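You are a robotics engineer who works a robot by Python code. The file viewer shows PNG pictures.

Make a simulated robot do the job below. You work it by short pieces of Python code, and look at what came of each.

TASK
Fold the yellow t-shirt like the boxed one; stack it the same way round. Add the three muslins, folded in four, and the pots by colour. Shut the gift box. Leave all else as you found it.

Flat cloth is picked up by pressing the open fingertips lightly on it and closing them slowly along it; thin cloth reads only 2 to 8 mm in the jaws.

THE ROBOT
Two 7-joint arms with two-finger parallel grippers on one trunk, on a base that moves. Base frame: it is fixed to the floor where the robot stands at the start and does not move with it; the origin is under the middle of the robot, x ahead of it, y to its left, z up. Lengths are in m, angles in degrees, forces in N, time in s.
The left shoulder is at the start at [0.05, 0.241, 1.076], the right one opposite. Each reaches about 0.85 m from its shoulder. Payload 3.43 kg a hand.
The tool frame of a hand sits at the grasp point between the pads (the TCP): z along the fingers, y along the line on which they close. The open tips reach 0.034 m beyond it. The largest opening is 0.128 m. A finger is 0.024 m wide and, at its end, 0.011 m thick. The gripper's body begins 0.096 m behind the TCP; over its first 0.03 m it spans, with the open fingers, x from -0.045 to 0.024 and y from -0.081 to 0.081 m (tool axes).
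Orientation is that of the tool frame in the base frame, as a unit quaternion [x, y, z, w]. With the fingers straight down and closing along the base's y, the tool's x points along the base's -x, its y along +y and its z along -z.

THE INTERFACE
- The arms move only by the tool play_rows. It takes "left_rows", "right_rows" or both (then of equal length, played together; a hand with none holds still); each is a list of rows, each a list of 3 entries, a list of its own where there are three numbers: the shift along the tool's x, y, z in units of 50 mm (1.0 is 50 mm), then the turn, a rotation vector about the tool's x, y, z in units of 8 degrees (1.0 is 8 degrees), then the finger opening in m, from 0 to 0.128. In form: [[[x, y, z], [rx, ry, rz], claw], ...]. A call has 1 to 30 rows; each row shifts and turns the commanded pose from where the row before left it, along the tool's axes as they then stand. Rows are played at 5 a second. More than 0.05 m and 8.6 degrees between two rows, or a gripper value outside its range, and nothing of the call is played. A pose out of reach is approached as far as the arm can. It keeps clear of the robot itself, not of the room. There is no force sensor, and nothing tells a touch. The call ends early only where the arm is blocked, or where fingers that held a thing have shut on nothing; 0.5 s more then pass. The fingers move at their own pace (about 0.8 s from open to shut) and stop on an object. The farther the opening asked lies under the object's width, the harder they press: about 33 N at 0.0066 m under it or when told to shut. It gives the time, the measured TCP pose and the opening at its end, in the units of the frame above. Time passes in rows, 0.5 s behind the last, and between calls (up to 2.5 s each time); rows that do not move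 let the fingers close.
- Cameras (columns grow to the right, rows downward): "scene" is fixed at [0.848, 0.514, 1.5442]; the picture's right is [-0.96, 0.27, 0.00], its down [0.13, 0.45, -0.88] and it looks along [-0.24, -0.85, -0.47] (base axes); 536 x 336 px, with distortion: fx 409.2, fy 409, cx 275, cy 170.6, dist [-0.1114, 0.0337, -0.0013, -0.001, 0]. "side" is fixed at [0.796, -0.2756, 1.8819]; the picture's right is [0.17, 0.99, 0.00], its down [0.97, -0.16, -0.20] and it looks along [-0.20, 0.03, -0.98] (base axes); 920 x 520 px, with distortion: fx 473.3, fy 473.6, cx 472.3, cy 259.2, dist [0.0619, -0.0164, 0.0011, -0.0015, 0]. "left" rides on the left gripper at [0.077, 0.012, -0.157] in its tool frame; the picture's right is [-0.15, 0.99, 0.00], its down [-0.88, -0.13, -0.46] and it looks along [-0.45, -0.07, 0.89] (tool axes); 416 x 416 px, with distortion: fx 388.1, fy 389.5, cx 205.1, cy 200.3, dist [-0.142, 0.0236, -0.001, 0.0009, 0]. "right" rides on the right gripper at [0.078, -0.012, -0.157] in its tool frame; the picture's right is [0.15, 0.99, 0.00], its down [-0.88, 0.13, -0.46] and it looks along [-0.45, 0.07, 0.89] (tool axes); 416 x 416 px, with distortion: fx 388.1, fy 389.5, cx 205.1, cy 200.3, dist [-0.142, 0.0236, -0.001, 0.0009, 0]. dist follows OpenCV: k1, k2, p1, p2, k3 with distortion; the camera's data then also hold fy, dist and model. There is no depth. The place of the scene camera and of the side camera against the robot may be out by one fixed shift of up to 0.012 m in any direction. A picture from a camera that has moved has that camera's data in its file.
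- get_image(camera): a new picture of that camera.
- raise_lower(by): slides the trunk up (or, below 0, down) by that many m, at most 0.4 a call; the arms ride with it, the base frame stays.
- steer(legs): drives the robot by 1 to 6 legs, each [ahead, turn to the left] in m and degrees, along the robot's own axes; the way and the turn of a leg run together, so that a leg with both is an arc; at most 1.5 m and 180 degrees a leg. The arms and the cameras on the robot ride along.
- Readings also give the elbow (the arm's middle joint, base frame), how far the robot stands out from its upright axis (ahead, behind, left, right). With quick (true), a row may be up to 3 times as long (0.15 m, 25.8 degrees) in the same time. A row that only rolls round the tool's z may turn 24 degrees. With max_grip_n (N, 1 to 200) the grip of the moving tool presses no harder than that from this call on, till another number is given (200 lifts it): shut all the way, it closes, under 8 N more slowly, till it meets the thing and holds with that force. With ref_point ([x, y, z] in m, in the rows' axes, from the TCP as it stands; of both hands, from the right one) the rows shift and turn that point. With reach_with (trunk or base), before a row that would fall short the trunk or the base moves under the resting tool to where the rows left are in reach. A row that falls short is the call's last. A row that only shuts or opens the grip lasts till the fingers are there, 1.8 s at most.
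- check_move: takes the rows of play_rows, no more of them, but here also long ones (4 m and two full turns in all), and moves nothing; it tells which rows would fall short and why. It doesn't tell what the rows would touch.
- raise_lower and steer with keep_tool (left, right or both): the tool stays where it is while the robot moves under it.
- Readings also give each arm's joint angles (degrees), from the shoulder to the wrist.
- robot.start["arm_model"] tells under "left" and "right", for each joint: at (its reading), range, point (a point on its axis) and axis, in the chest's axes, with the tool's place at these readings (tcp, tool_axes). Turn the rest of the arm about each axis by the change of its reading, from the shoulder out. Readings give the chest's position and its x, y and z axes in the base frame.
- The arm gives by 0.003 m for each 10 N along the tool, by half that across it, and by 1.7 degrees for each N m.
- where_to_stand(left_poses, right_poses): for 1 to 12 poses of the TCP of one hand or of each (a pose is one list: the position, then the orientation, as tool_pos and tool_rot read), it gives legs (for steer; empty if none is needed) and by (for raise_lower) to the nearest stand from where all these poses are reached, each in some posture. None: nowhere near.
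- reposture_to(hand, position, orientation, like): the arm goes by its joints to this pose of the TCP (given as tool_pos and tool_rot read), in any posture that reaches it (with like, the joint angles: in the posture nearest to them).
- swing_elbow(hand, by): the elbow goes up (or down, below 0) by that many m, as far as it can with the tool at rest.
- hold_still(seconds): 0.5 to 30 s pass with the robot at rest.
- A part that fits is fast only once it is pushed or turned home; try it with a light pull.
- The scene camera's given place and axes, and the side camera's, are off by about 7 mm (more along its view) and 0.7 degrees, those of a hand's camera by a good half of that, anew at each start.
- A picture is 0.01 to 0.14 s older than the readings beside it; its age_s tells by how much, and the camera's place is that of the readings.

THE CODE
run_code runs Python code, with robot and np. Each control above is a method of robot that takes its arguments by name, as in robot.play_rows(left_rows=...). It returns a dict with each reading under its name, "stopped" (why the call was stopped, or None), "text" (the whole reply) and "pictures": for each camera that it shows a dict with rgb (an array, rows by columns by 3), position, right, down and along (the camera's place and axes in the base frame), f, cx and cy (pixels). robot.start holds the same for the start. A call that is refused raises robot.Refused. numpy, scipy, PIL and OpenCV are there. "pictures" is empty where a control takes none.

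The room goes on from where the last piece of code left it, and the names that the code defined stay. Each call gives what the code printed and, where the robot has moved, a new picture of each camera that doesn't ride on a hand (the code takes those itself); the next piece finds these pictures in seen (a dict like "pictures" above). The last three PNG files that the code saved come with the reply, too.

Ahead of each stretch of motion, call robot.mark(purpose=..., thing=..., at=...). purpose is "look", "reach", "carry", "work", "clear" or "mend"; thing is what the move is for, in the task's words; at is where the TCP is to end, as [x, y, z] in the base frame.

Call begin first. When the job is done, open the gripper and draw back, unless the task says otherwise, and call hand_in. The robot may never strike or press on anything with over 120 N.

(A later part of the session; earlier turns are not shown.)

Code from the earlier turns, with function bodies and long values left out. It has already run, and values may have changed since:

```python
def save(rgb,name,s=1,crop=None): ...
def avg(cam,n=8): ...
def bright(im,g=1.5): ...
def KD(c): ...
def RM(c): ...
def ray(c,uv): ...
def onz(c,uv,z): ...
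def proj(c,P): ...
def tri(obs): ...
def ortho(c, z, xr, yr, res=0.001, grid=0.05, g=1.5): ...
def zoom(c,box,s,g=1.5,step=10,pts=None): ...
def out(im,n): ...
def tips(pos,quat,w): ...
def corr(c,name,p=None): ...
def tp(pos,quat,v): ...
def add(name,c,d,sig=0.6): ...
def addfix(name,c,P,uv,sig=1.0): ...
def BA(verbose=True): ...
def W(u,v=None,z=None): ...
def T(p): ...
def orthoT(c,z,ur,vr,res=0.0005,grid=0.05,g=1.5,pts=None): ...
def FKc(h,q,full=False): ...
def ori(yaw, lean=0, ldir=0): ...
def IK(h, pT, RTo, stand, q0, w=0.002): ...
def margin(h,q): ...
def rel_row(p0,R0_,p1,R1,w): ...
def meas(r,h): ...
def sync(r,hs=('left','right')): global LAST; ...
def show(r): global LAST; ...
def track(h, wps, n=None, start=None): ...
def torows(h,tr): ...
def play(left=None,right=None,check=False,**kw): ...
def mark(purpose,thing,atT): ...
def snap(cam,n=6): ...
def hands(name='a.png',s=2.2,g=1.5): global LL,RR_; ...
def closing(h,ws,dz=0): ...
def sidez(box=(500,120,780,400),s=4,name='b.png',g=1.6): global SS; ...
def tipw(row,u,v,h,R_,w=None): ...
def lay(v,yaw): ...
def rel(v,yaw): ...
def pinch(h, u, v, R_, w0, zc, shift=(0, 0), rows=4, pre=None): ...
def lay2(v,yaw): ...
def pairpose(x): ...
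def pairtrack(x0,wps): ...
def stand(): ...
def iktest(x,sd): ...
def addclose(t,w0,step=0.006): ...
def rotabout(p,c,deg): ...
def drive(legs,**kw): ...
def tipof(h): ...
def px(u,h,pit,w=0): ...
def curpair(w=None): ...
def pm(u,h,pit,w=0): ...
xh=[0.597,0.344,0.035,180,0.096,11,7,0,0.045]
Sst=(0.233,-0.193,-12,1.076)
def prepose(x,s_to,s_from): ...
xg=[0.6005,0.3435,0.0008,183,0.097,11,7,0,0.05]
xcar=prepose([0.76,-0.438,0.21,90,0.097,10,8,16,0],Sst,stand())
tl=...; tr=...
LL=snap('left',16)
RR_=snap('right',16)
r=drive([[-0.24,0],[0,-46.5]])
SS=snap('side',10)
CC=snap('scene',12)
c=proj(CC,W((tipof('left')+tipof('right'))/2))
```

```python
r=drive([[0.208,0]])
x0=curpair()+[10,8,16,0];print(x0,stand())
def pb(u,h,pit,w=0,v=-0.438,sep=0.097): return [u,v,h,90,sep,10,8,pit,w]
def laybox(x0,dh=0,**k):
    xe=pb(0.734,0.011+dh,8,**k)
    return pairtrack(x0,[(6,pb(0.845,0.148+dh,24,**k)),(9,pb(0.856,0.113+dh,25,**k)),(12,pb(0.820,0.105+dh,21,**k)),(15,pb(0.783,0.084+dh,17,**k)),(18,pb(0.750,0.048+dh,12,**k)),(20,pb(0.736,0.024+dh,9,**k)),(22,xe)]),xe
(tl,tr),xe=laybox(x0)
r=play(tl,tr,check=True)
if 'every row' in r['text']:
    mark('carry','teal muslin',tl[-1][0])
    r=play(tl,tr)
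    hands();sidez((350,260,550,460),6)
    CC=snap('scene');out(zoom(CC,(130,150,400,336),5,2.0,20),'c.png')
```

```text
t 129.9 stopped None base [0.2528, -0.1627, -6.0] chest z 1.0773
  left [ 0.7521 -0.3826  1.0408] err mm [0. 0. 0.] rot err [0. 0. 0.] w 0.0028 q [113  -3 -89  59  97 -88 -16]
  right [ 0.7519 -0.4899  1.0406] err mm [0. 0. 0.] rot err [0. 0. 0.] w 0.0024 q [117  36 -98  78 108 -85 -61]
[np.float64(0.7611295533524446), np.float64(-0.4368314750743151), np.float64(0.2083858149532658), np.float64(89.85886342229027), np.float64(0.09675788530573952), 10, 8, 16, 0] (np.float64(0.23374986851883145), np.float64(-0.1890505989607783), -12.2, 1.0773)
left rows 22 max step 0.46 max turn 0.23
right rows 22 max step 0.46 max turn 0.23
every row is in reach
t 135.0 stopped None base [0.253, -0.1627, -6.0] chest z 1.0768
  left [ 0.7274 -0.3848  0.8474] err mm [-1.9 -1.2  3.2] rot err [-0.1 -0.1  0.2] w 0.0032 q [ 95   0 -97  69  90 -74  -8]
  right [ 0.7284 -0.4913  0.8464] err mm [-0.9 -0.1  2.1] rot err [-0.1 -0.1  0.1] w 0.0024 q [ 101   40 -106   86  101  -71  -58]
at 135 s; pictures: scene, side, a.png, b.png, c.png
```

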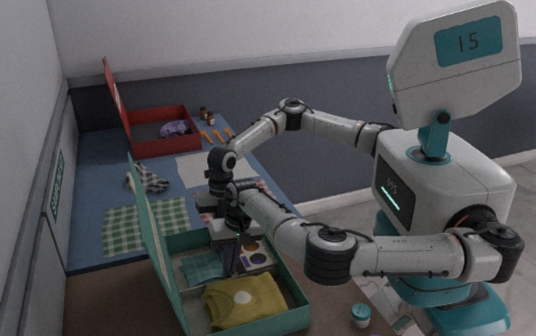

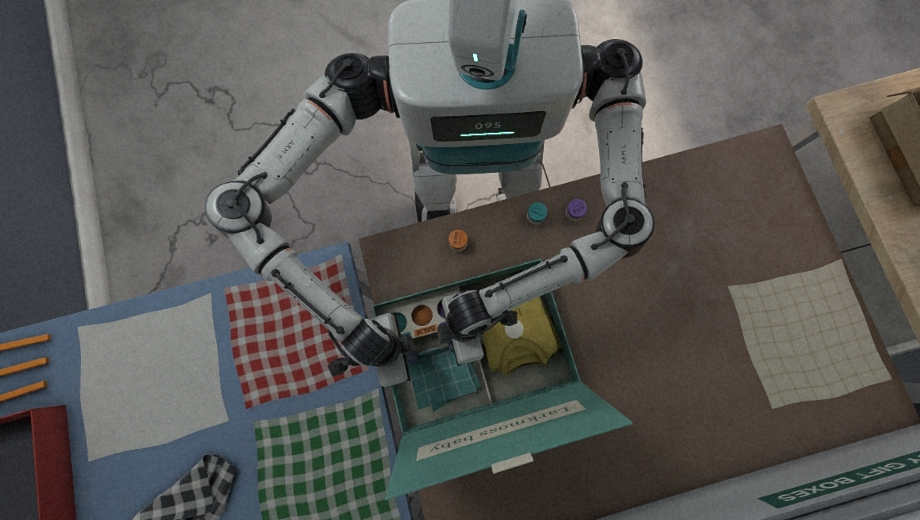

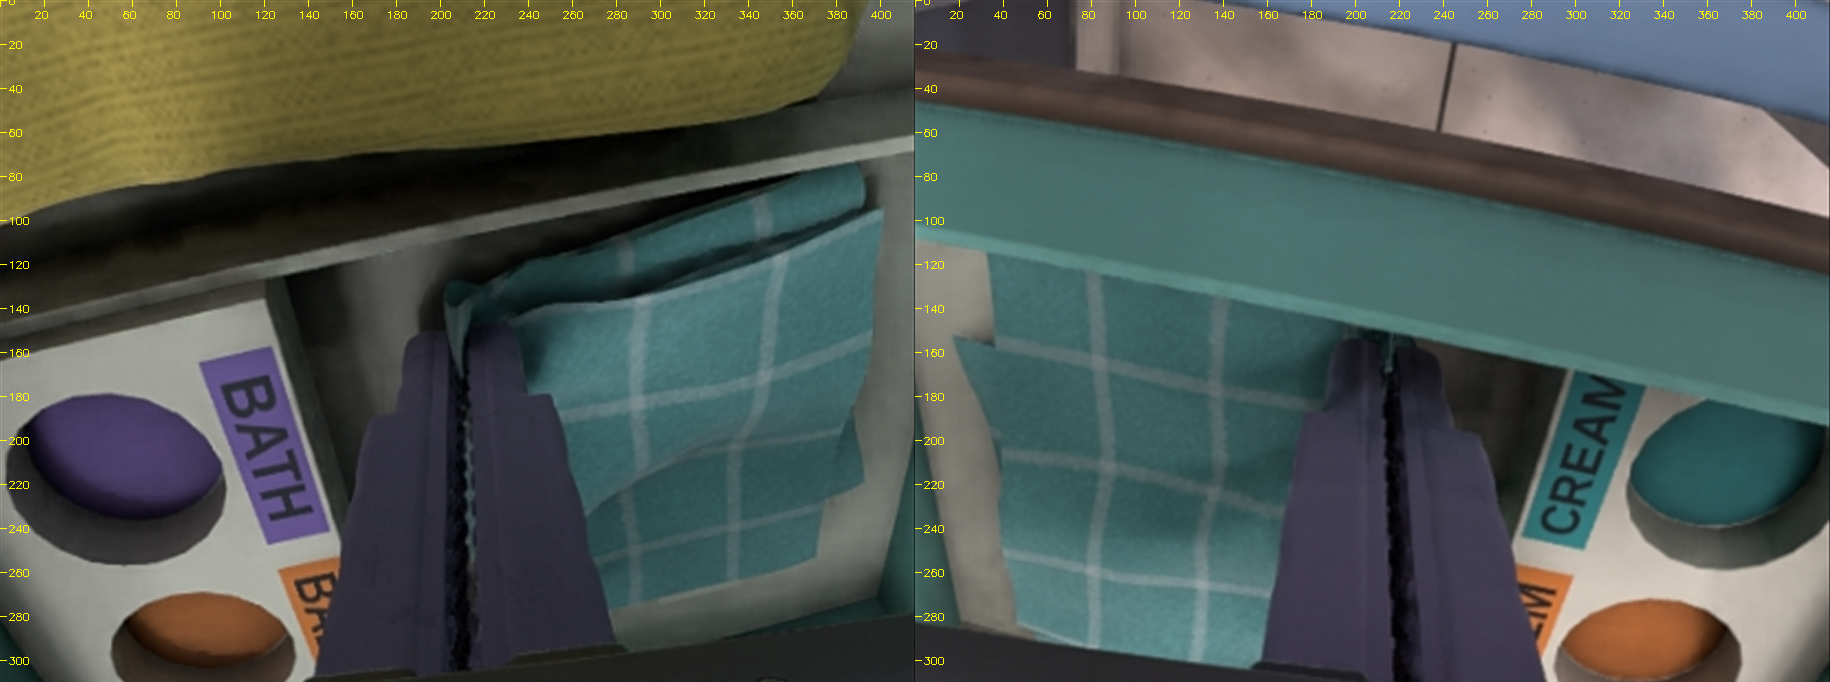

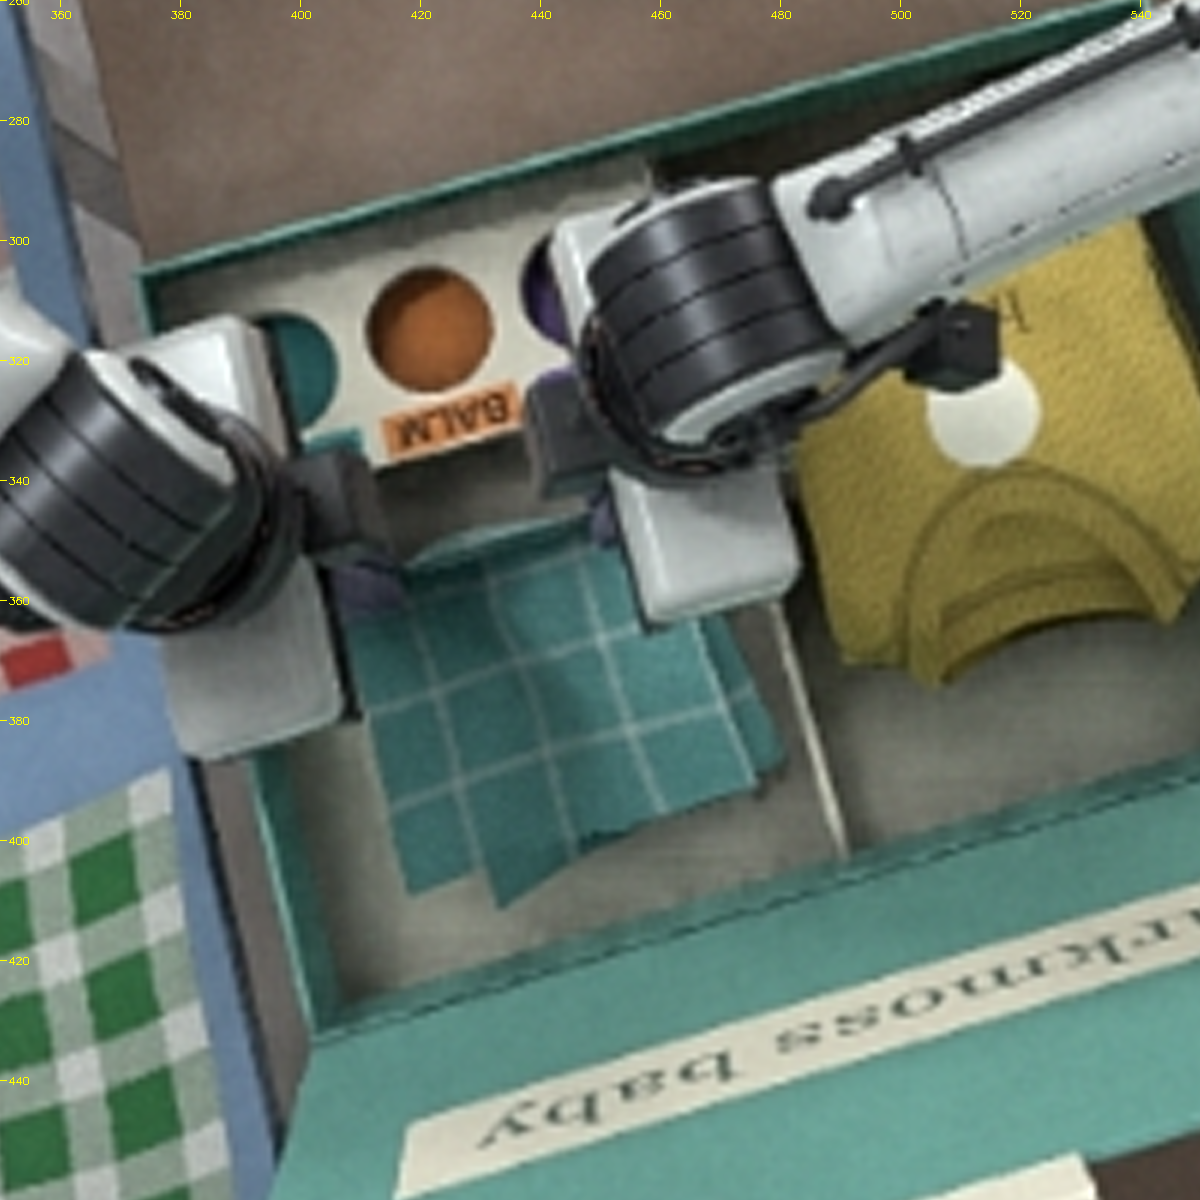

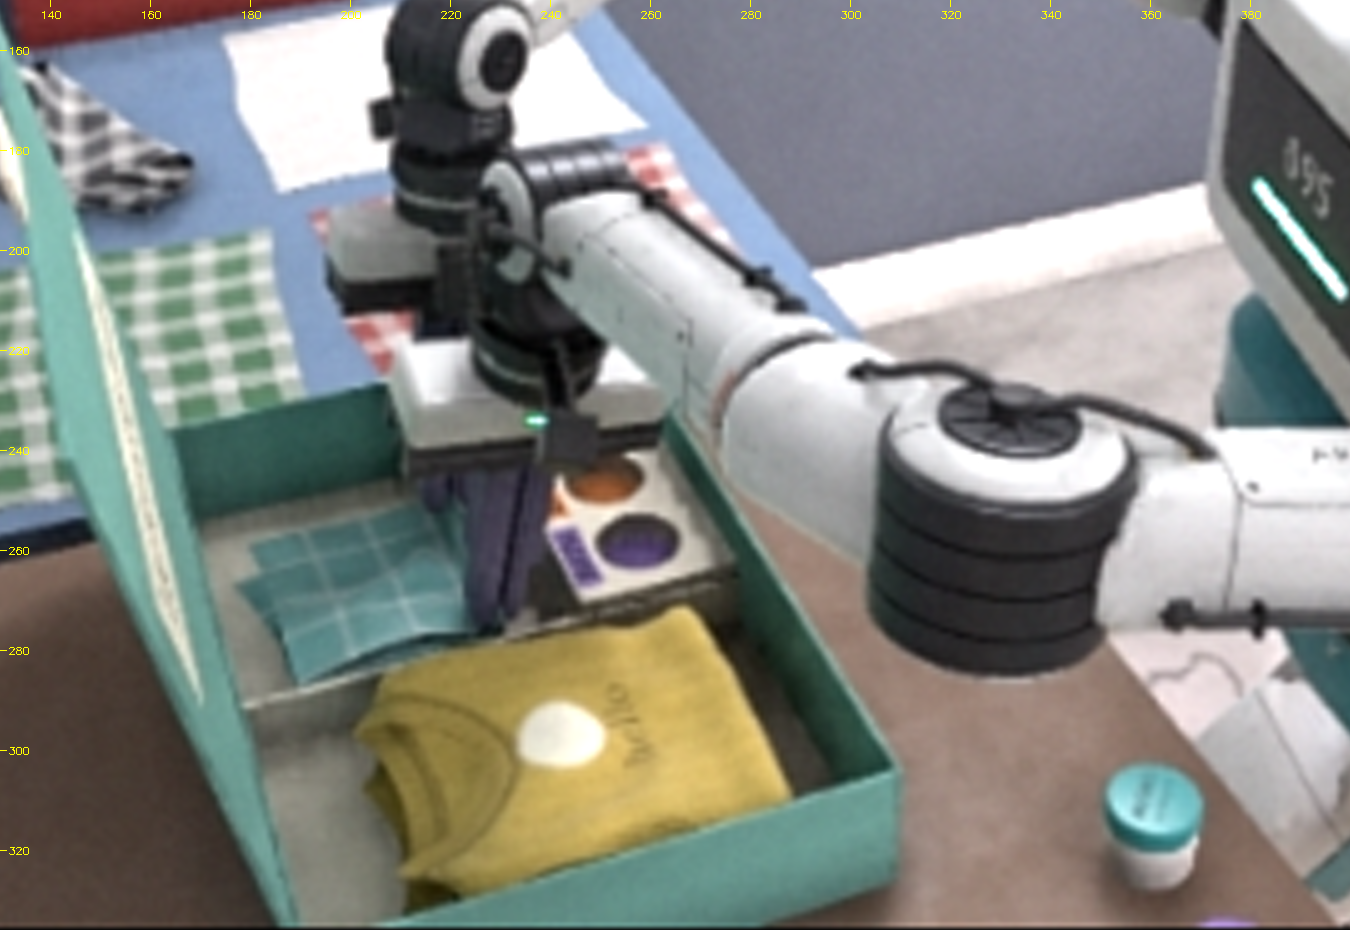

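```python
a,b=pairtrack(xe,[(2,pb(0.735,0.018,8,0.024)),(4,pb(0.735,0.035,8,0.026)),(30,pb(0.735,0.035,8,0.026))])
def aswp(row,t): return (row,t[0],t[1],t[2])
Ra=a[3][1];Rb=b[3][1]
tl=track('left',[aswp(2,a[1]),aswp(4,a[3]),tipw(8,0.725,-0.365,0.125,ori(92,6,130),0.03),tipw(17,0.745,-0.02,0.14,ori(115),0.03),tipw(25,0.798,0.279,0.045,ori(135),0.03)])
tr=track('right',[aswp(2,b[1]),aswp(4,b[3]),tipw(10,0.70,-0.47,0.14,ori(-95,5,200),0.035),tipw(18,0.66,-0.44,0.15,ori(-105),0.04)],n=25)
r=play(tl,tr,check=True)
if 'every row' in r['text']:
    mark('clear','teal muslin',tl[7][0]);mark('reach','cream muslin',tl[-1][0])
    r=play(tl,tr)
    hands();sidez((350,260,550,460),6)
    out(np.hstack([orthoT(LL,0.801,(0.68,0.95),(0.15,0.45),0.0005),orthoT(SS,0.812,(0.65,0.92),(-0.57,-0.3),0.0005)]),'c.png')
```

```text
left rows 25 max step 1.05 max turn 0.42
right rows 25 max step 0.49 max turn 0.25
every row is in reach
Traceback (most recent call last):
  File "code46", line 10, in <module>
    r=play(tl,tr)
  File "code12", line 47, in play
    else: assert ms<=1.0 and mr<=1.07,(h,ms,mr)
                 ^^^^^^^^^^^^^^^^^^^^
AssertionError: ('left', np.float64(1.052985612096263), np.float64(0.41510799617133115))
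at 135 s; pictures: scene, side
```

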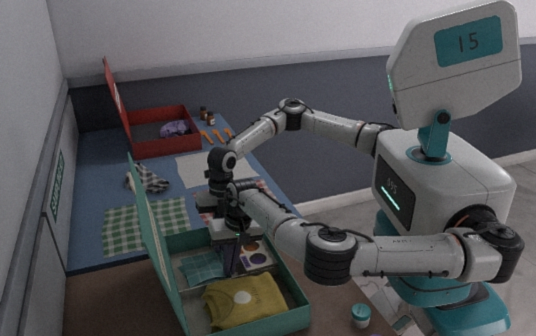

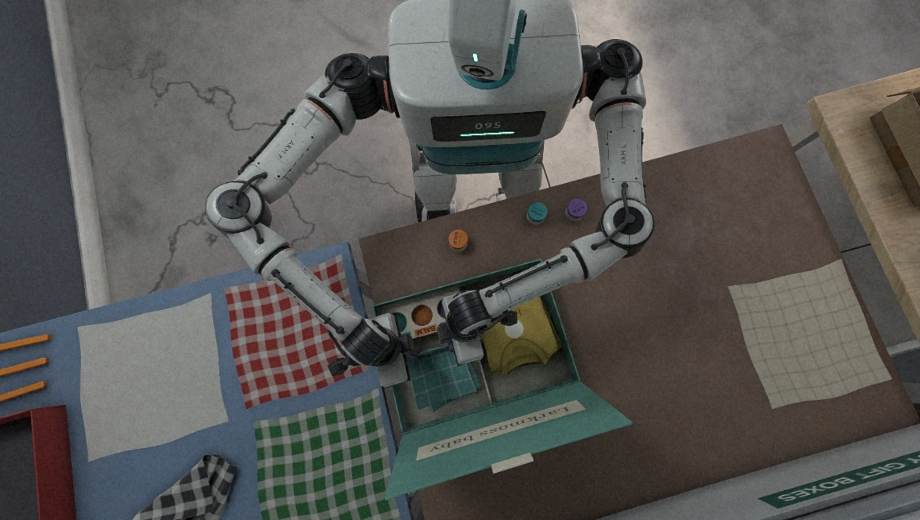

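```python
tl=track('left',[aswp(2,a[1]),aswp(4,a[3]),tipw(9,0.735,-0.372,0.12,ori(92,8,130),0.03)])
tr=track('right',[aswp(2,b[1]),aswp(4,b[3]),tipw(9,0.735,-0.488,0.12,ori(-90,9,230),0.035)])
mark('clear','teal muslin',tl[-1][0])
r=play(tl,tr)
hands('b.png')
tl=track('left',[tipw(11,0.745,-0.03,0.135,ori(115),0.03),tipw(21,0.798,0.279,0.045,ori(135),0.03)])
tr=track('right',[tipw(12,0.66,-0.40,0.15,ori(-105),0.04)],n=21)
mark('reach','cream muslin',tl[-1][0])
r=play(tl,tr)
hands();SS=snap('side',12)
out(np.hstack([orthoT(LL,0.801,(0.68,0.95),(0.15,0.45),0.0004)[:675],orthoT(SS,0.812,(0.65,0.92),(-0.57,-0.3),0.0004)[:675]]),'c.png')
```

```text
t 137.7 stopped None base [0.253, -0.1627, -6.0] chest z 1.0774
  left [ 0.7302 -0.3687  0.9552] err mm [-1.7 -0.3  1.5] rot err [-0.1 -0.1  0. ] w 0.0308 q [104  -2 -90  62  99 -89 -12]
  right [ 0.7299 -0.4921  0.9548] err mm [-1.7 -0.   1.2] rot err [ 0.2 -0.2 -0. ] w 0.0333 q [ 110   37 -101   80  108  -85  -60]
t 142.3 stopped None base [0.253, -0.1627, -6.0] chest z 1.0779
  left [0.7965 0.2788 0.879 ] err mm [-1.5 -0.2 -0. ] rot err [-0.2 -0.1  0. ] w 0.0308 q [ 102   73 -100   69   93  -93  -38]
  right [ 0.6584 -0.4002  0.9849] err mm [-1.6 -0.2  0.9] rot err [-0.1 -0.3  0.3] w 0.0392 q [ 118   28 -102   93  114  -91  -25]
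at 142 s; pictures: scene, side, b.png, a.png, c.png
```

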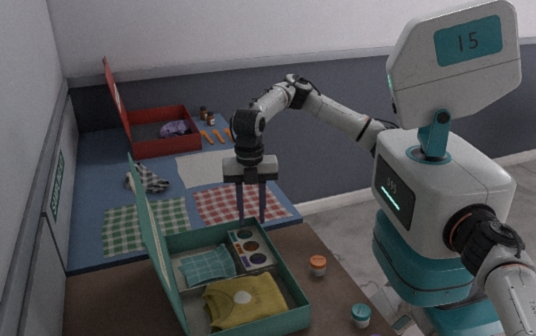

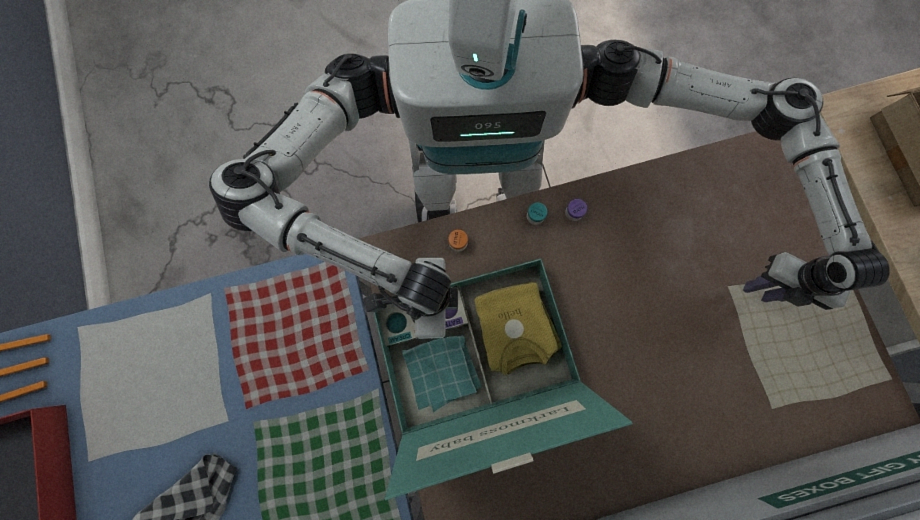

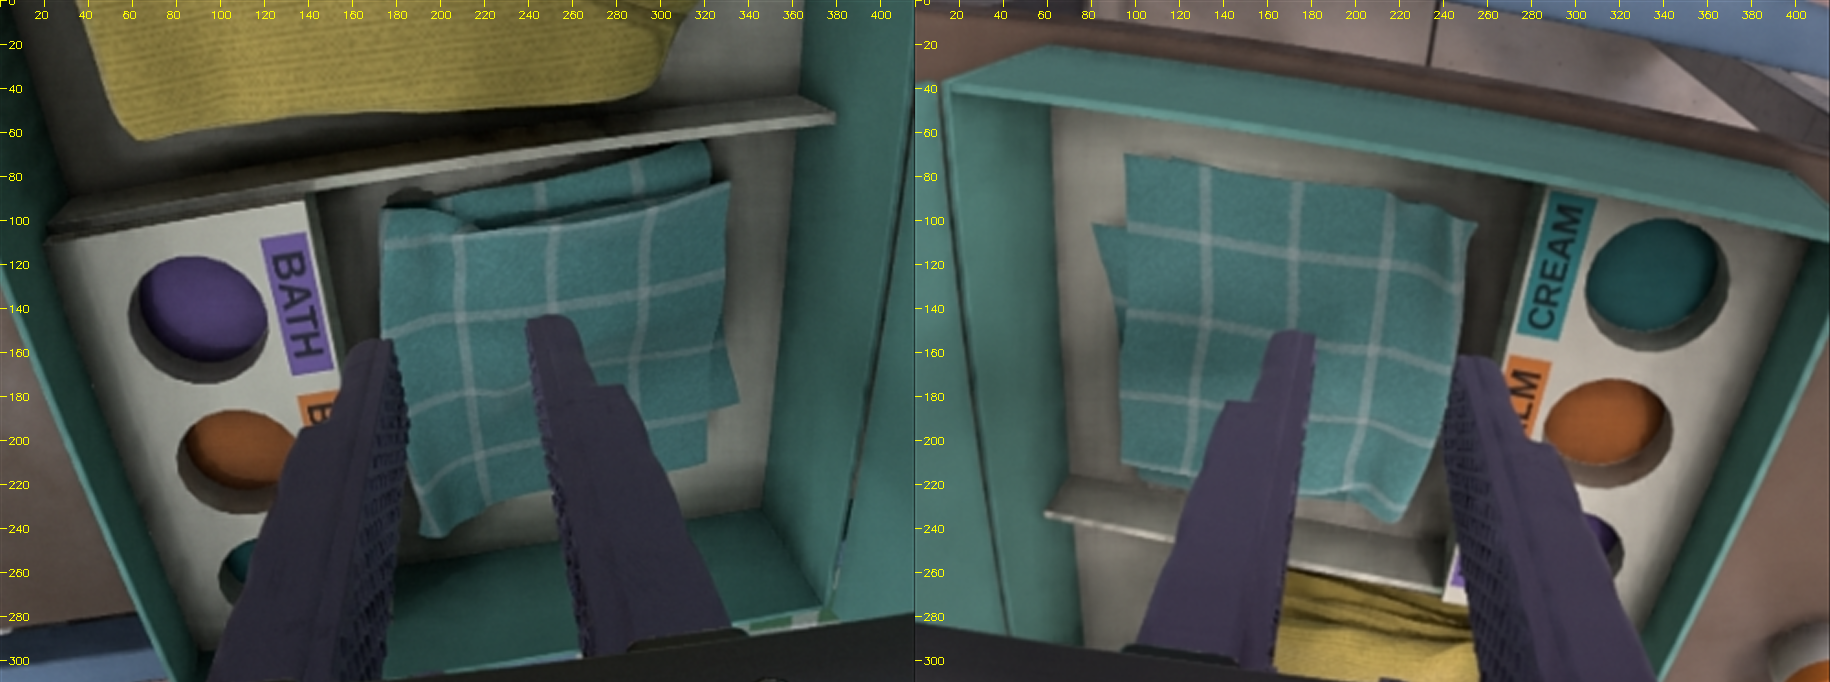

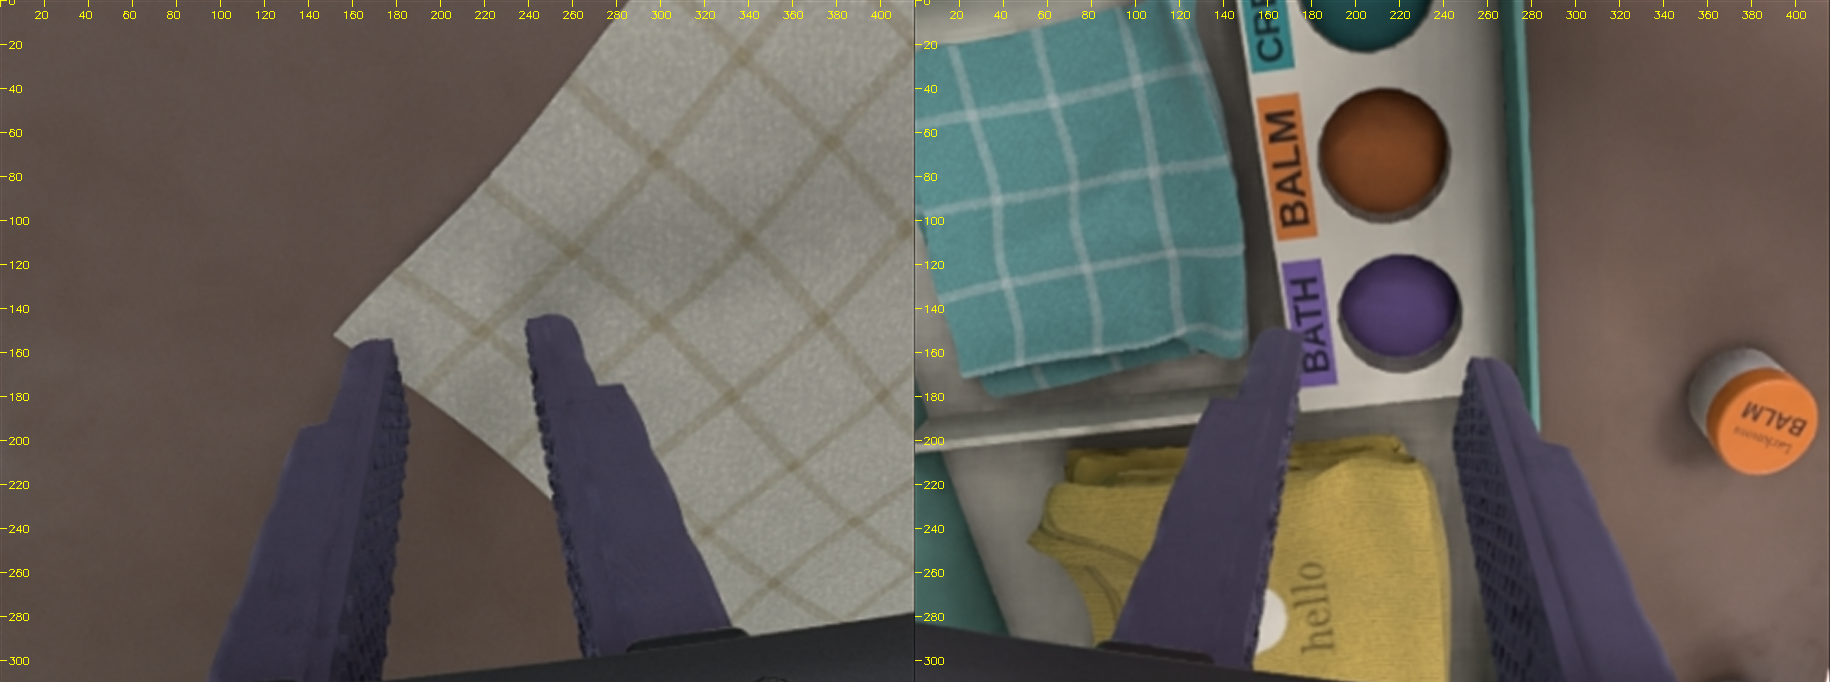

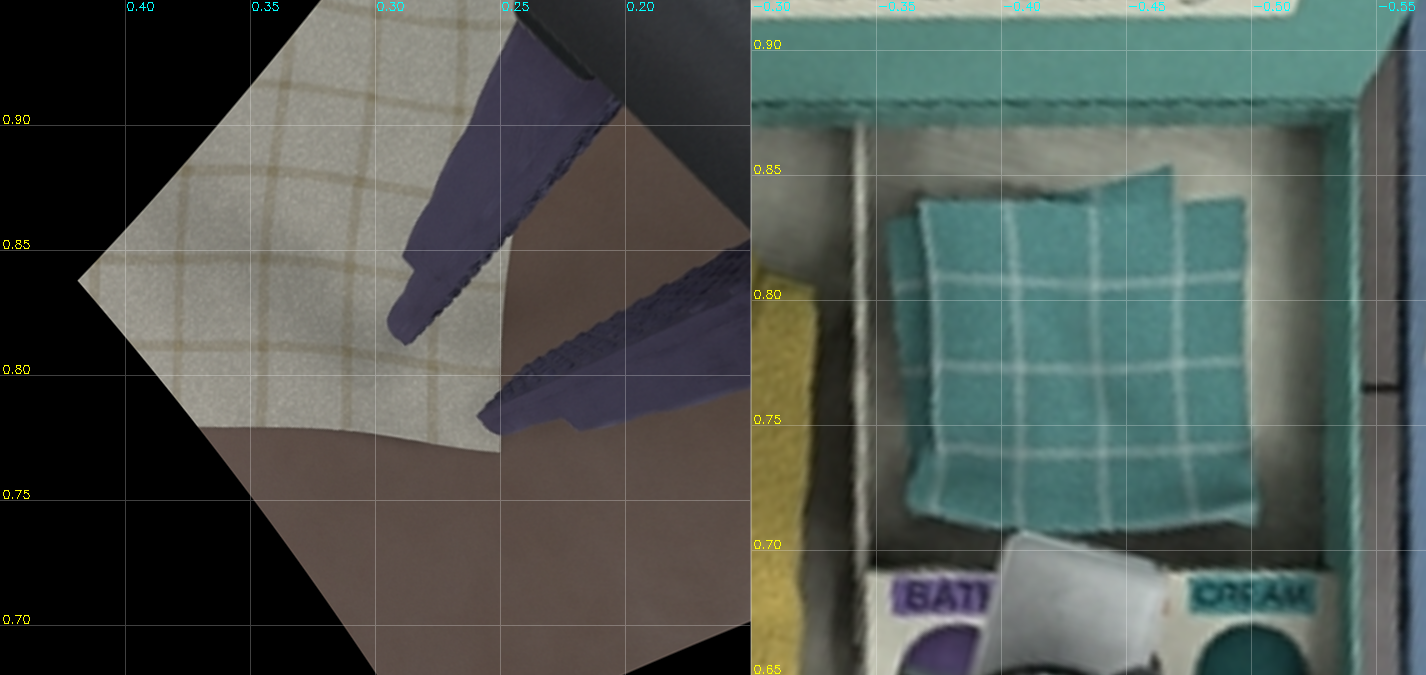

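```python
def addclose2(t,ws):
    t=list(t);t.append(t[-1])
    for x in ws: t.append((t[-1][0],t[-1][1],float(x)))
    return t
tl=track('left',[tipw(5,0.8025,0.282,-0.0015,ori(135),0.03)])
mark('reach','cream muslin',tl[-1][0])
r=play(addclose2(tl,[0.025,0.020,0.014,0.007,0,0]))
if r['left_gripper_width']>0.001:
    tl=track('left',[tipw(3,0.795,0.272,0.010,ori(135),0),tipw(18,0.612,-0.035,0.010,ori(141),0),tipw(20,0.605,-0.046,0.003,ori(141),0)])
    mark('carry','cream muslin',tl[-1][0])
    r=play(tl)
hands();SS=snap('side',10)
out(orthoT(SS,0.801,(0.45,1.1),(-0.2,0.55),0.0007),'c.png')
```

```text
t 146.1 stopped None base [0.253, -0.1627, -6.0] chest z 1.0779
  left [0.8017 0.282  0.8352] err mm [-0.8 -0.   2.7] rot err [-0.3 -0.1  0.2] w 0.0018 q [  96   73 -100   67   94  -87  -39]
  right [ 0.6581 -0.4003  0.9851] err mm [-1.9 -0.3  1.1] rot err [-0.1 -0.3  0.3] w 0.0392 q [ 118   28 -102   93  114  -91  -25]
t 150.4 stopped None base [0.253, -0.1627, -6.0] chest z 1.0767
  left [ 0.6037 -0.0461  0.8377] err mm [-1.3 -0.1  0.7] rot err [-0.1 -0.2  0.2] w 0.0018 q [  98   60 -100  133   91  -85   46]
  right [ 0.6584 -0.4001  0.985 ] err mm [-1.6 -0.1  1. ] rot err [-0.1 -0.3  0.3] w 0.0392 q [ 118   28 -102   92  114  -91  -25]
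at 150 s; pictures: scene, side, a.png, c.png
```

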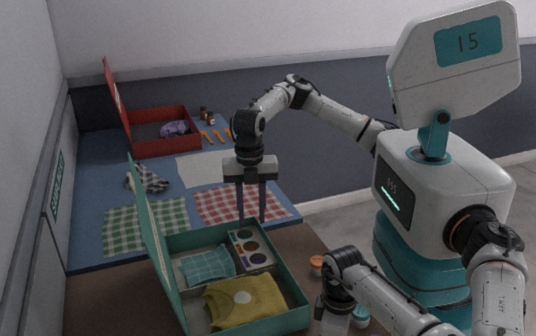

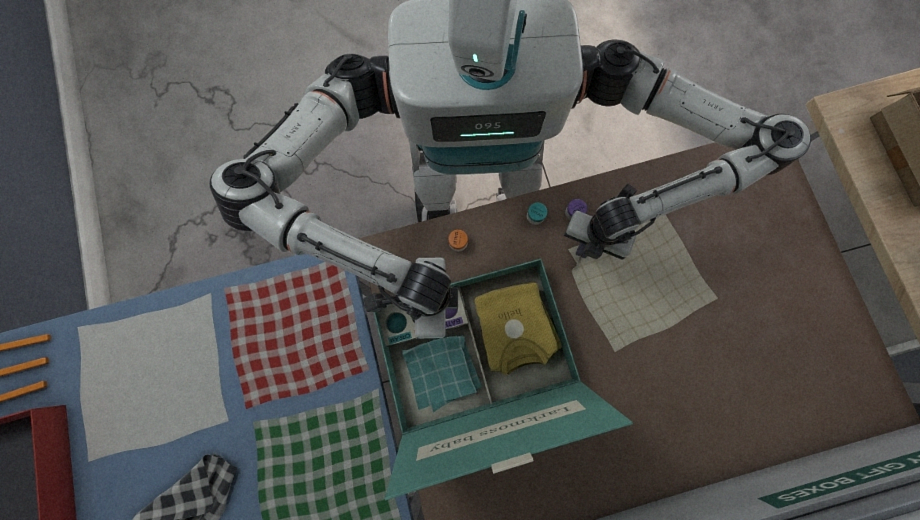

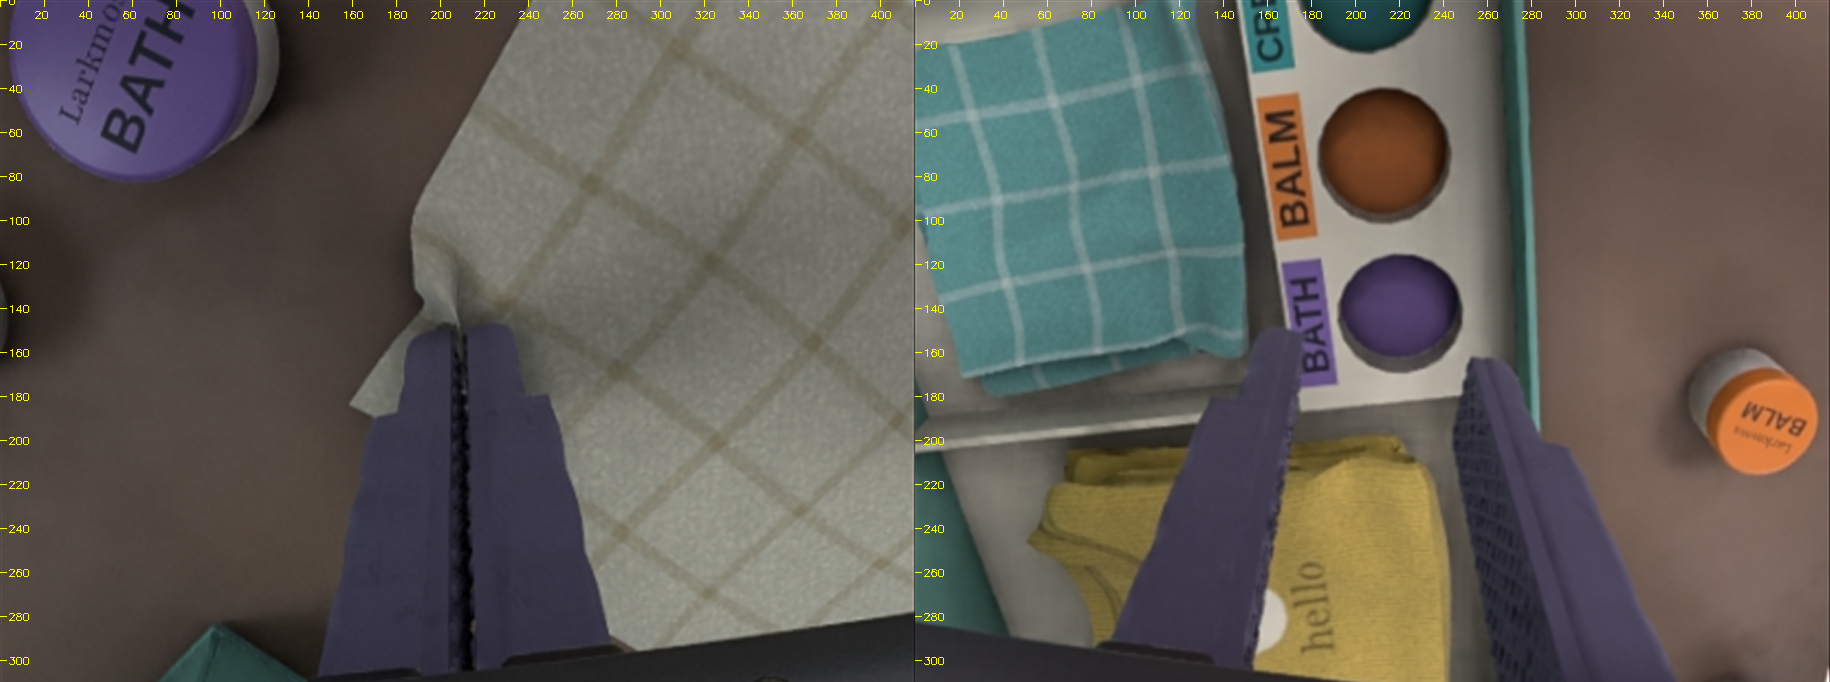

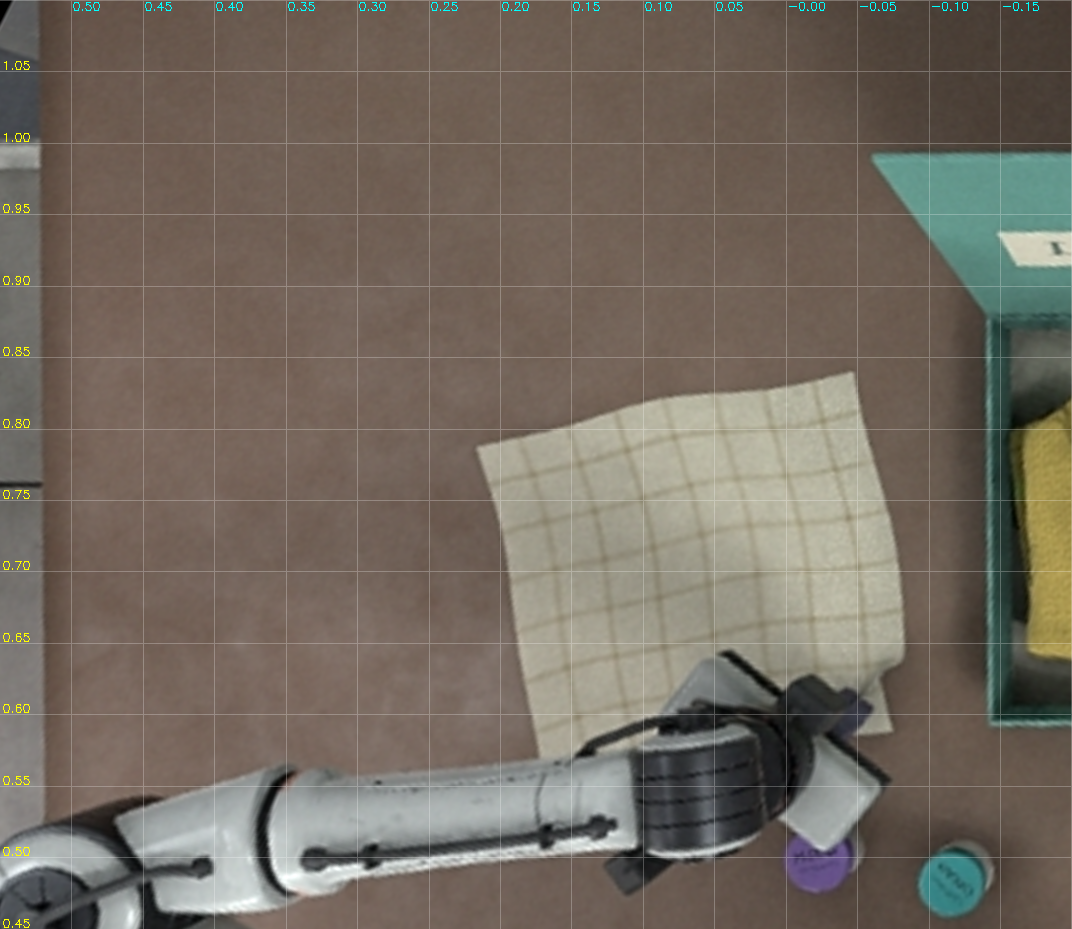

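```python
tp0=tipof('left');d=np.array([np.cos(np.radians(231)),np.sin(np.radians(231))])
q=tp0[:2]+0.012*d
xh=[0.682,0.058,0.11,101,0.223,0,0,0,0.04]
s_now=stand();s_to=(s_now[0],s_now[1],14,s_now[3])
o=pairpose(prepose(xh,s_to,s_now))
tl=track('left',[tipw(1,tp0[0],tp0[1],-0.0003,ori(141),0.0),tipw(5,q[0],q[1],-0.0003,ori(141),0.028),tipw(6,q[0],q[1],0.0,ori(141),0.028),tipw(10,q[0]+0.02,q[1]+0.005,0.06,ori(132),0.033),aswp(21,o['left'])])
tr=track('right',[(9,None,None,None),aswp(21,o['right'])])
r=play(tl,tr,check=True)
if 'every row' in r['text']:
    mark('clear','cream muslin',tl[-1][0])
    r=play(tl,tr)
    mark('reach','cream muslin',pairpose(xh)['left'][0])
    r=drive([[0,14-s_now[2]]])
    print(curpair(),stand())
    hands();SS=snap('side',10)
    out(np.hstack([orthoT(LL,0.801,(0.48,0.88),(-0.14,0.26),0.0005),orthoT(RR_,0.801,(0.48,0.88),(-0.14,0.26),0.0005)]),'c.png')
```

```text
left rows 21 max step 0.42 max turn 0.89
right rows 21 max step 0.36 max turn 0.0
every row is in reach
t 155.0 stopped None base [0.253, -0.1627, -6.0] chest z 1.0769
  left [ 0.773  -0.0568  0.945 ] err mm [-1.3  0.8  1. ] rot err [-0.2  0.  -0. ] w 0.0388 q [104  44 -91  89 100 -99 -47]
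  right [ 0.7146 -0.2724  0.945 ] err mm [-1.3  0.4  1. ] rot err [-0.2 -0.1 -0. ] w 0.0392 q [ 112    4 -102   71  114  -87  -22]
t 157.0 stopped None base [0.251, -0.1642, 20.5] chest z 1.0769
  left [0.6586 0.1675 0.9449] err mm [0. 0. 0.] rot err [0. 0. 0.] w 0.0388 q [104  44 -91  89 100 -99 -47]
  right [ 0.7007 -0.0515  0.9447] err mm [0. 0. 0.] rot err [0. 0. 0.] w 0.0392 q [ 112    4 -102   71  114  -87  -22]
[np.float64(0.6797682665003892), np.float64(0.05796401347991141), np.float64(0.11080023804765216), np.float64(100.91662151951243), np.float64(0.2230084239608307)] (np.float64(0.2317983977501222), np.float64(-0.19034742656646594), 14.3, 1.0769)
at 157 s; pictures: scene, side, a.png, c.png
```

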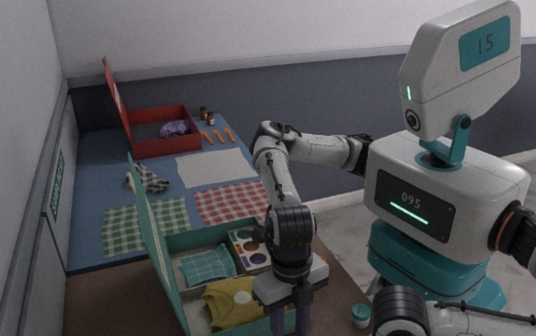

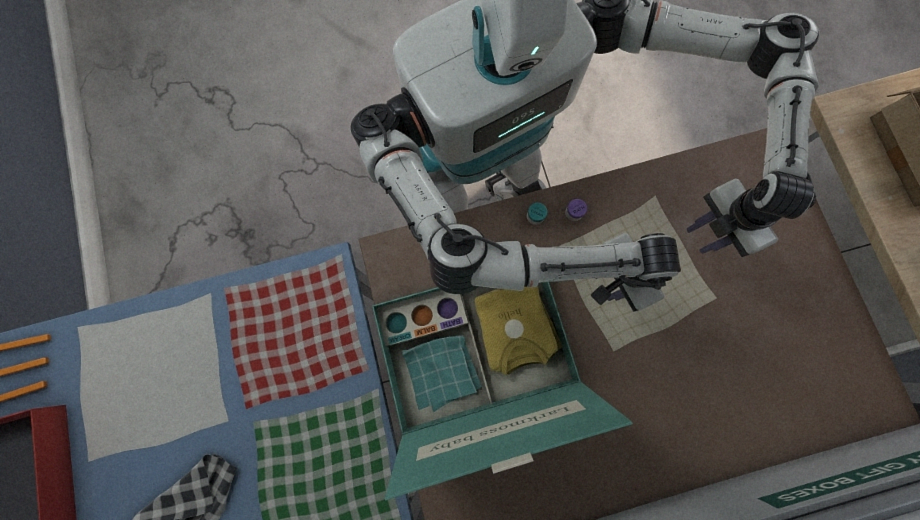

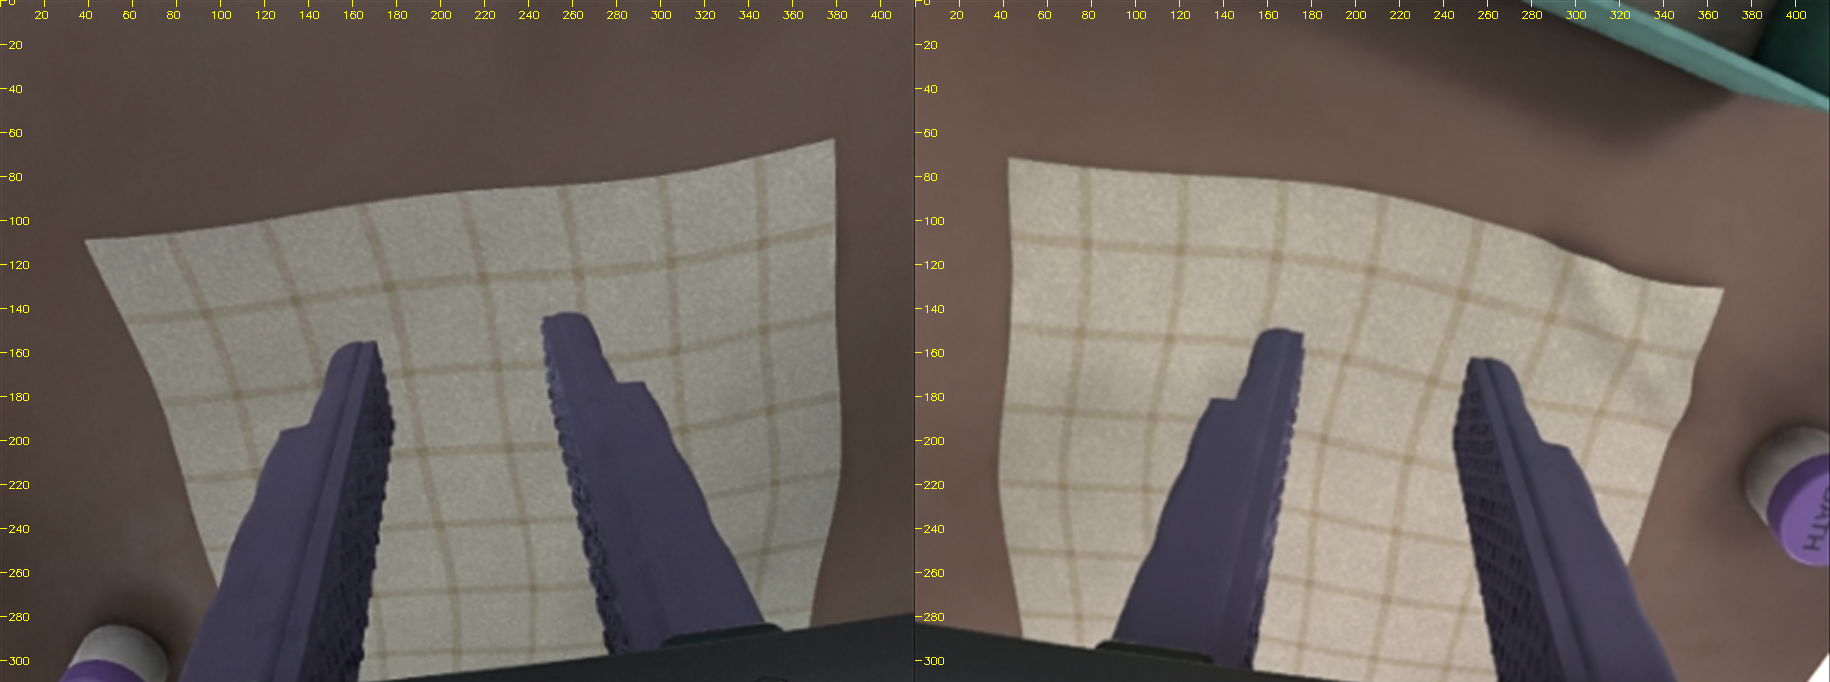

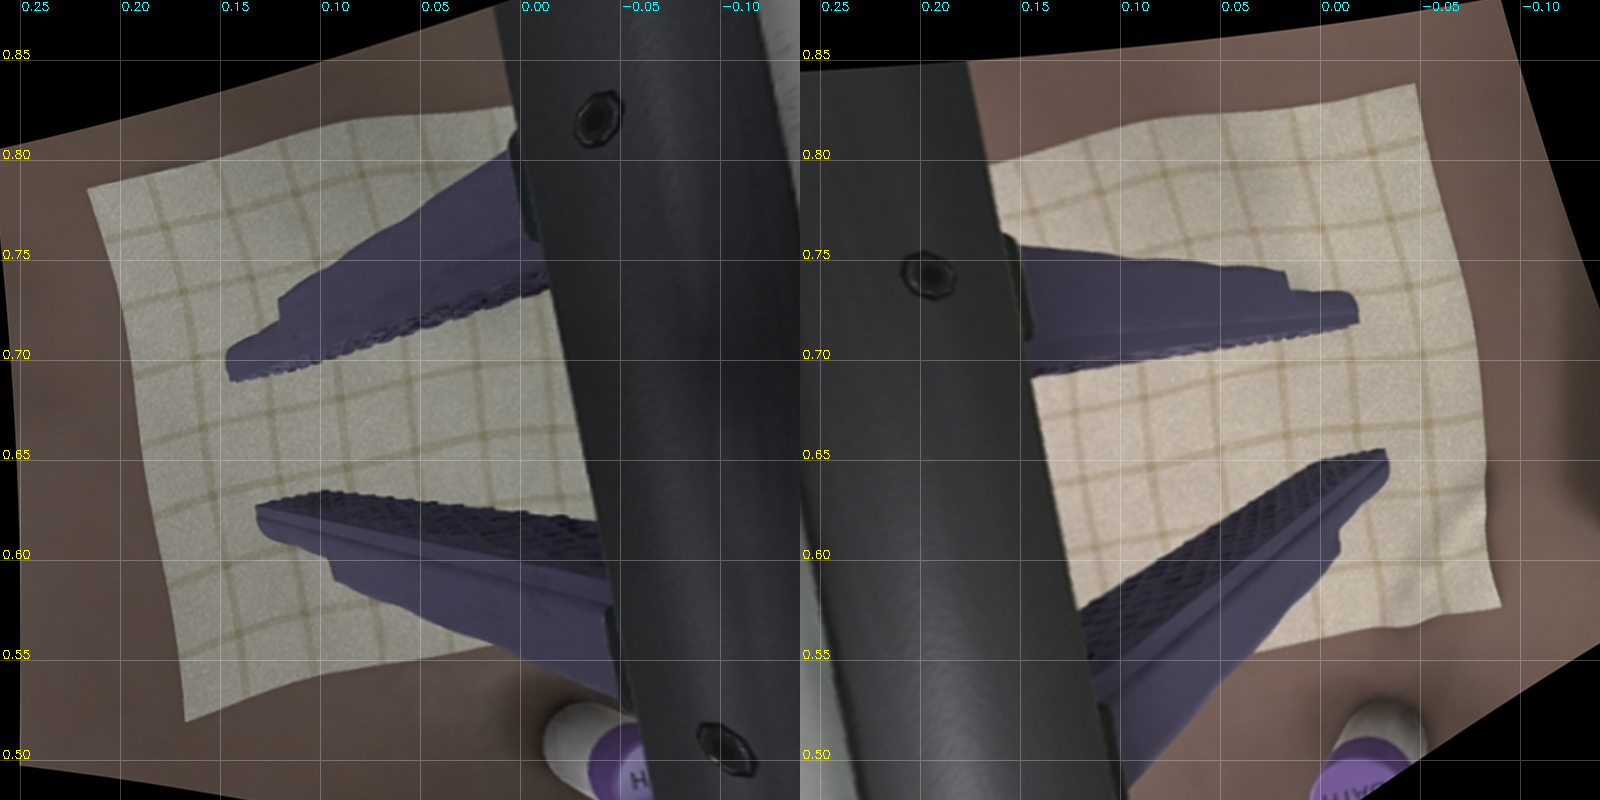

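```python
x0=curpair()+[0,0,0,0.04]
xg=[0.684,0.057,-0.0015,101.8,0.225,0,0,0,0.04]
tl,tr=pairtrack(x0,[(5,[0.684,0.057,0.012,101.8,0.225,0,0,0,0.04]),(8,xg)])
mark('reach','cream muslin',tl[-1][0])
r=play(addclose(tl,0.04,0.005),addclose(tr,0.04,0.005))
if min(r['left_gripper_width'],r['right_gripper_width'])>0.0008:
    xg[8]=0
    def pm(u,h,pit,w=0): return [u,0.02,h,90,0.225,0,0,pit,w]
    xa=pm(0.738,0.138,10)
    tl,tr=pairtrack(xg,[(4,[0.698,0.052,0.065,100,0.225,0,0,4,0]),(10,xa)])
    mark('work','cream muslin',tl[-1][0])
    r=play(tl,tr)
    hands('b.png')
    xe=pm(0.588,0.008,16)
    tl,tr=pairtrack(xa,[(3,pm(0.732,0.117,10)),(6,pm(0.695,0.100,12)),(9,pm(0.652,0.064,14)),(12,pm(0.616,0.024,16)),(16,xe)])
    r=play(tl,tr)
    hands()
    out(np.hstack([orthoT(LL,0.802,(0.5,0.8),(-0.17,0.2),0.0005),orthoT(RR_,0.802,(0.5,0.8),(-0.17,0.2),0.0005)]),'c.png')
```

```text
t 160.9 stopped None base [0.251, -0.1642, 20.6] chest z 1.0772
  left [0.661  0.1672 0.8351] err mm [0.  0.1 2.6] rot err [-0.1 -0.2 -0. ] w 0.0018 q [ 93  45 -95  92  92 -87 -46]
  right [ 0.7063 -0.0527  0.8348] err mm [-0.7  0.4  2.3] rot err [ 0.2 -0.2  0.2] w 0.0021 q [ 101    4 -108   74  106  -77  -22]
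t 163.4 stopped None base [0.251, -0.1642, 20.6] chest z 1.0759
  left [0.7323 0.1326 0.9718] err mm [0.2 0.1 0.3] rot err [ 0.3 -0.1 -0.1] w 0.0018 q [104  35 -88  80  94 -93 -58]
  right [ 0.7322 -0.0919  0.9713] err mm [ 0.1  0.6 -0.2] rot err [-0.3  0.   0. ] w 0.0021 q [ 118   11 -105   80  109  -84  -10]
t 168.0 stopped None base [0.251, -0.1642, 20.6] chest z 1.0776
  left [0.5792 0.1324 0.8404] err mm [ 0.6 -0.1 -0.3] rot err [-0.2  0.  -0. ] w 0.0018 q [ 93  63 -96 128  77 -77 -37]
  right [ 0.5784 -0.0928  0.8401] err mm [-0.3 -0.3 -0.6] rot err [0.1 0.4 0.2] w 0.0021 q [ 115    3 -112  115   92  -70   32]
at 168 s; pictures: scene, side, b.png, a.png, c.png
```

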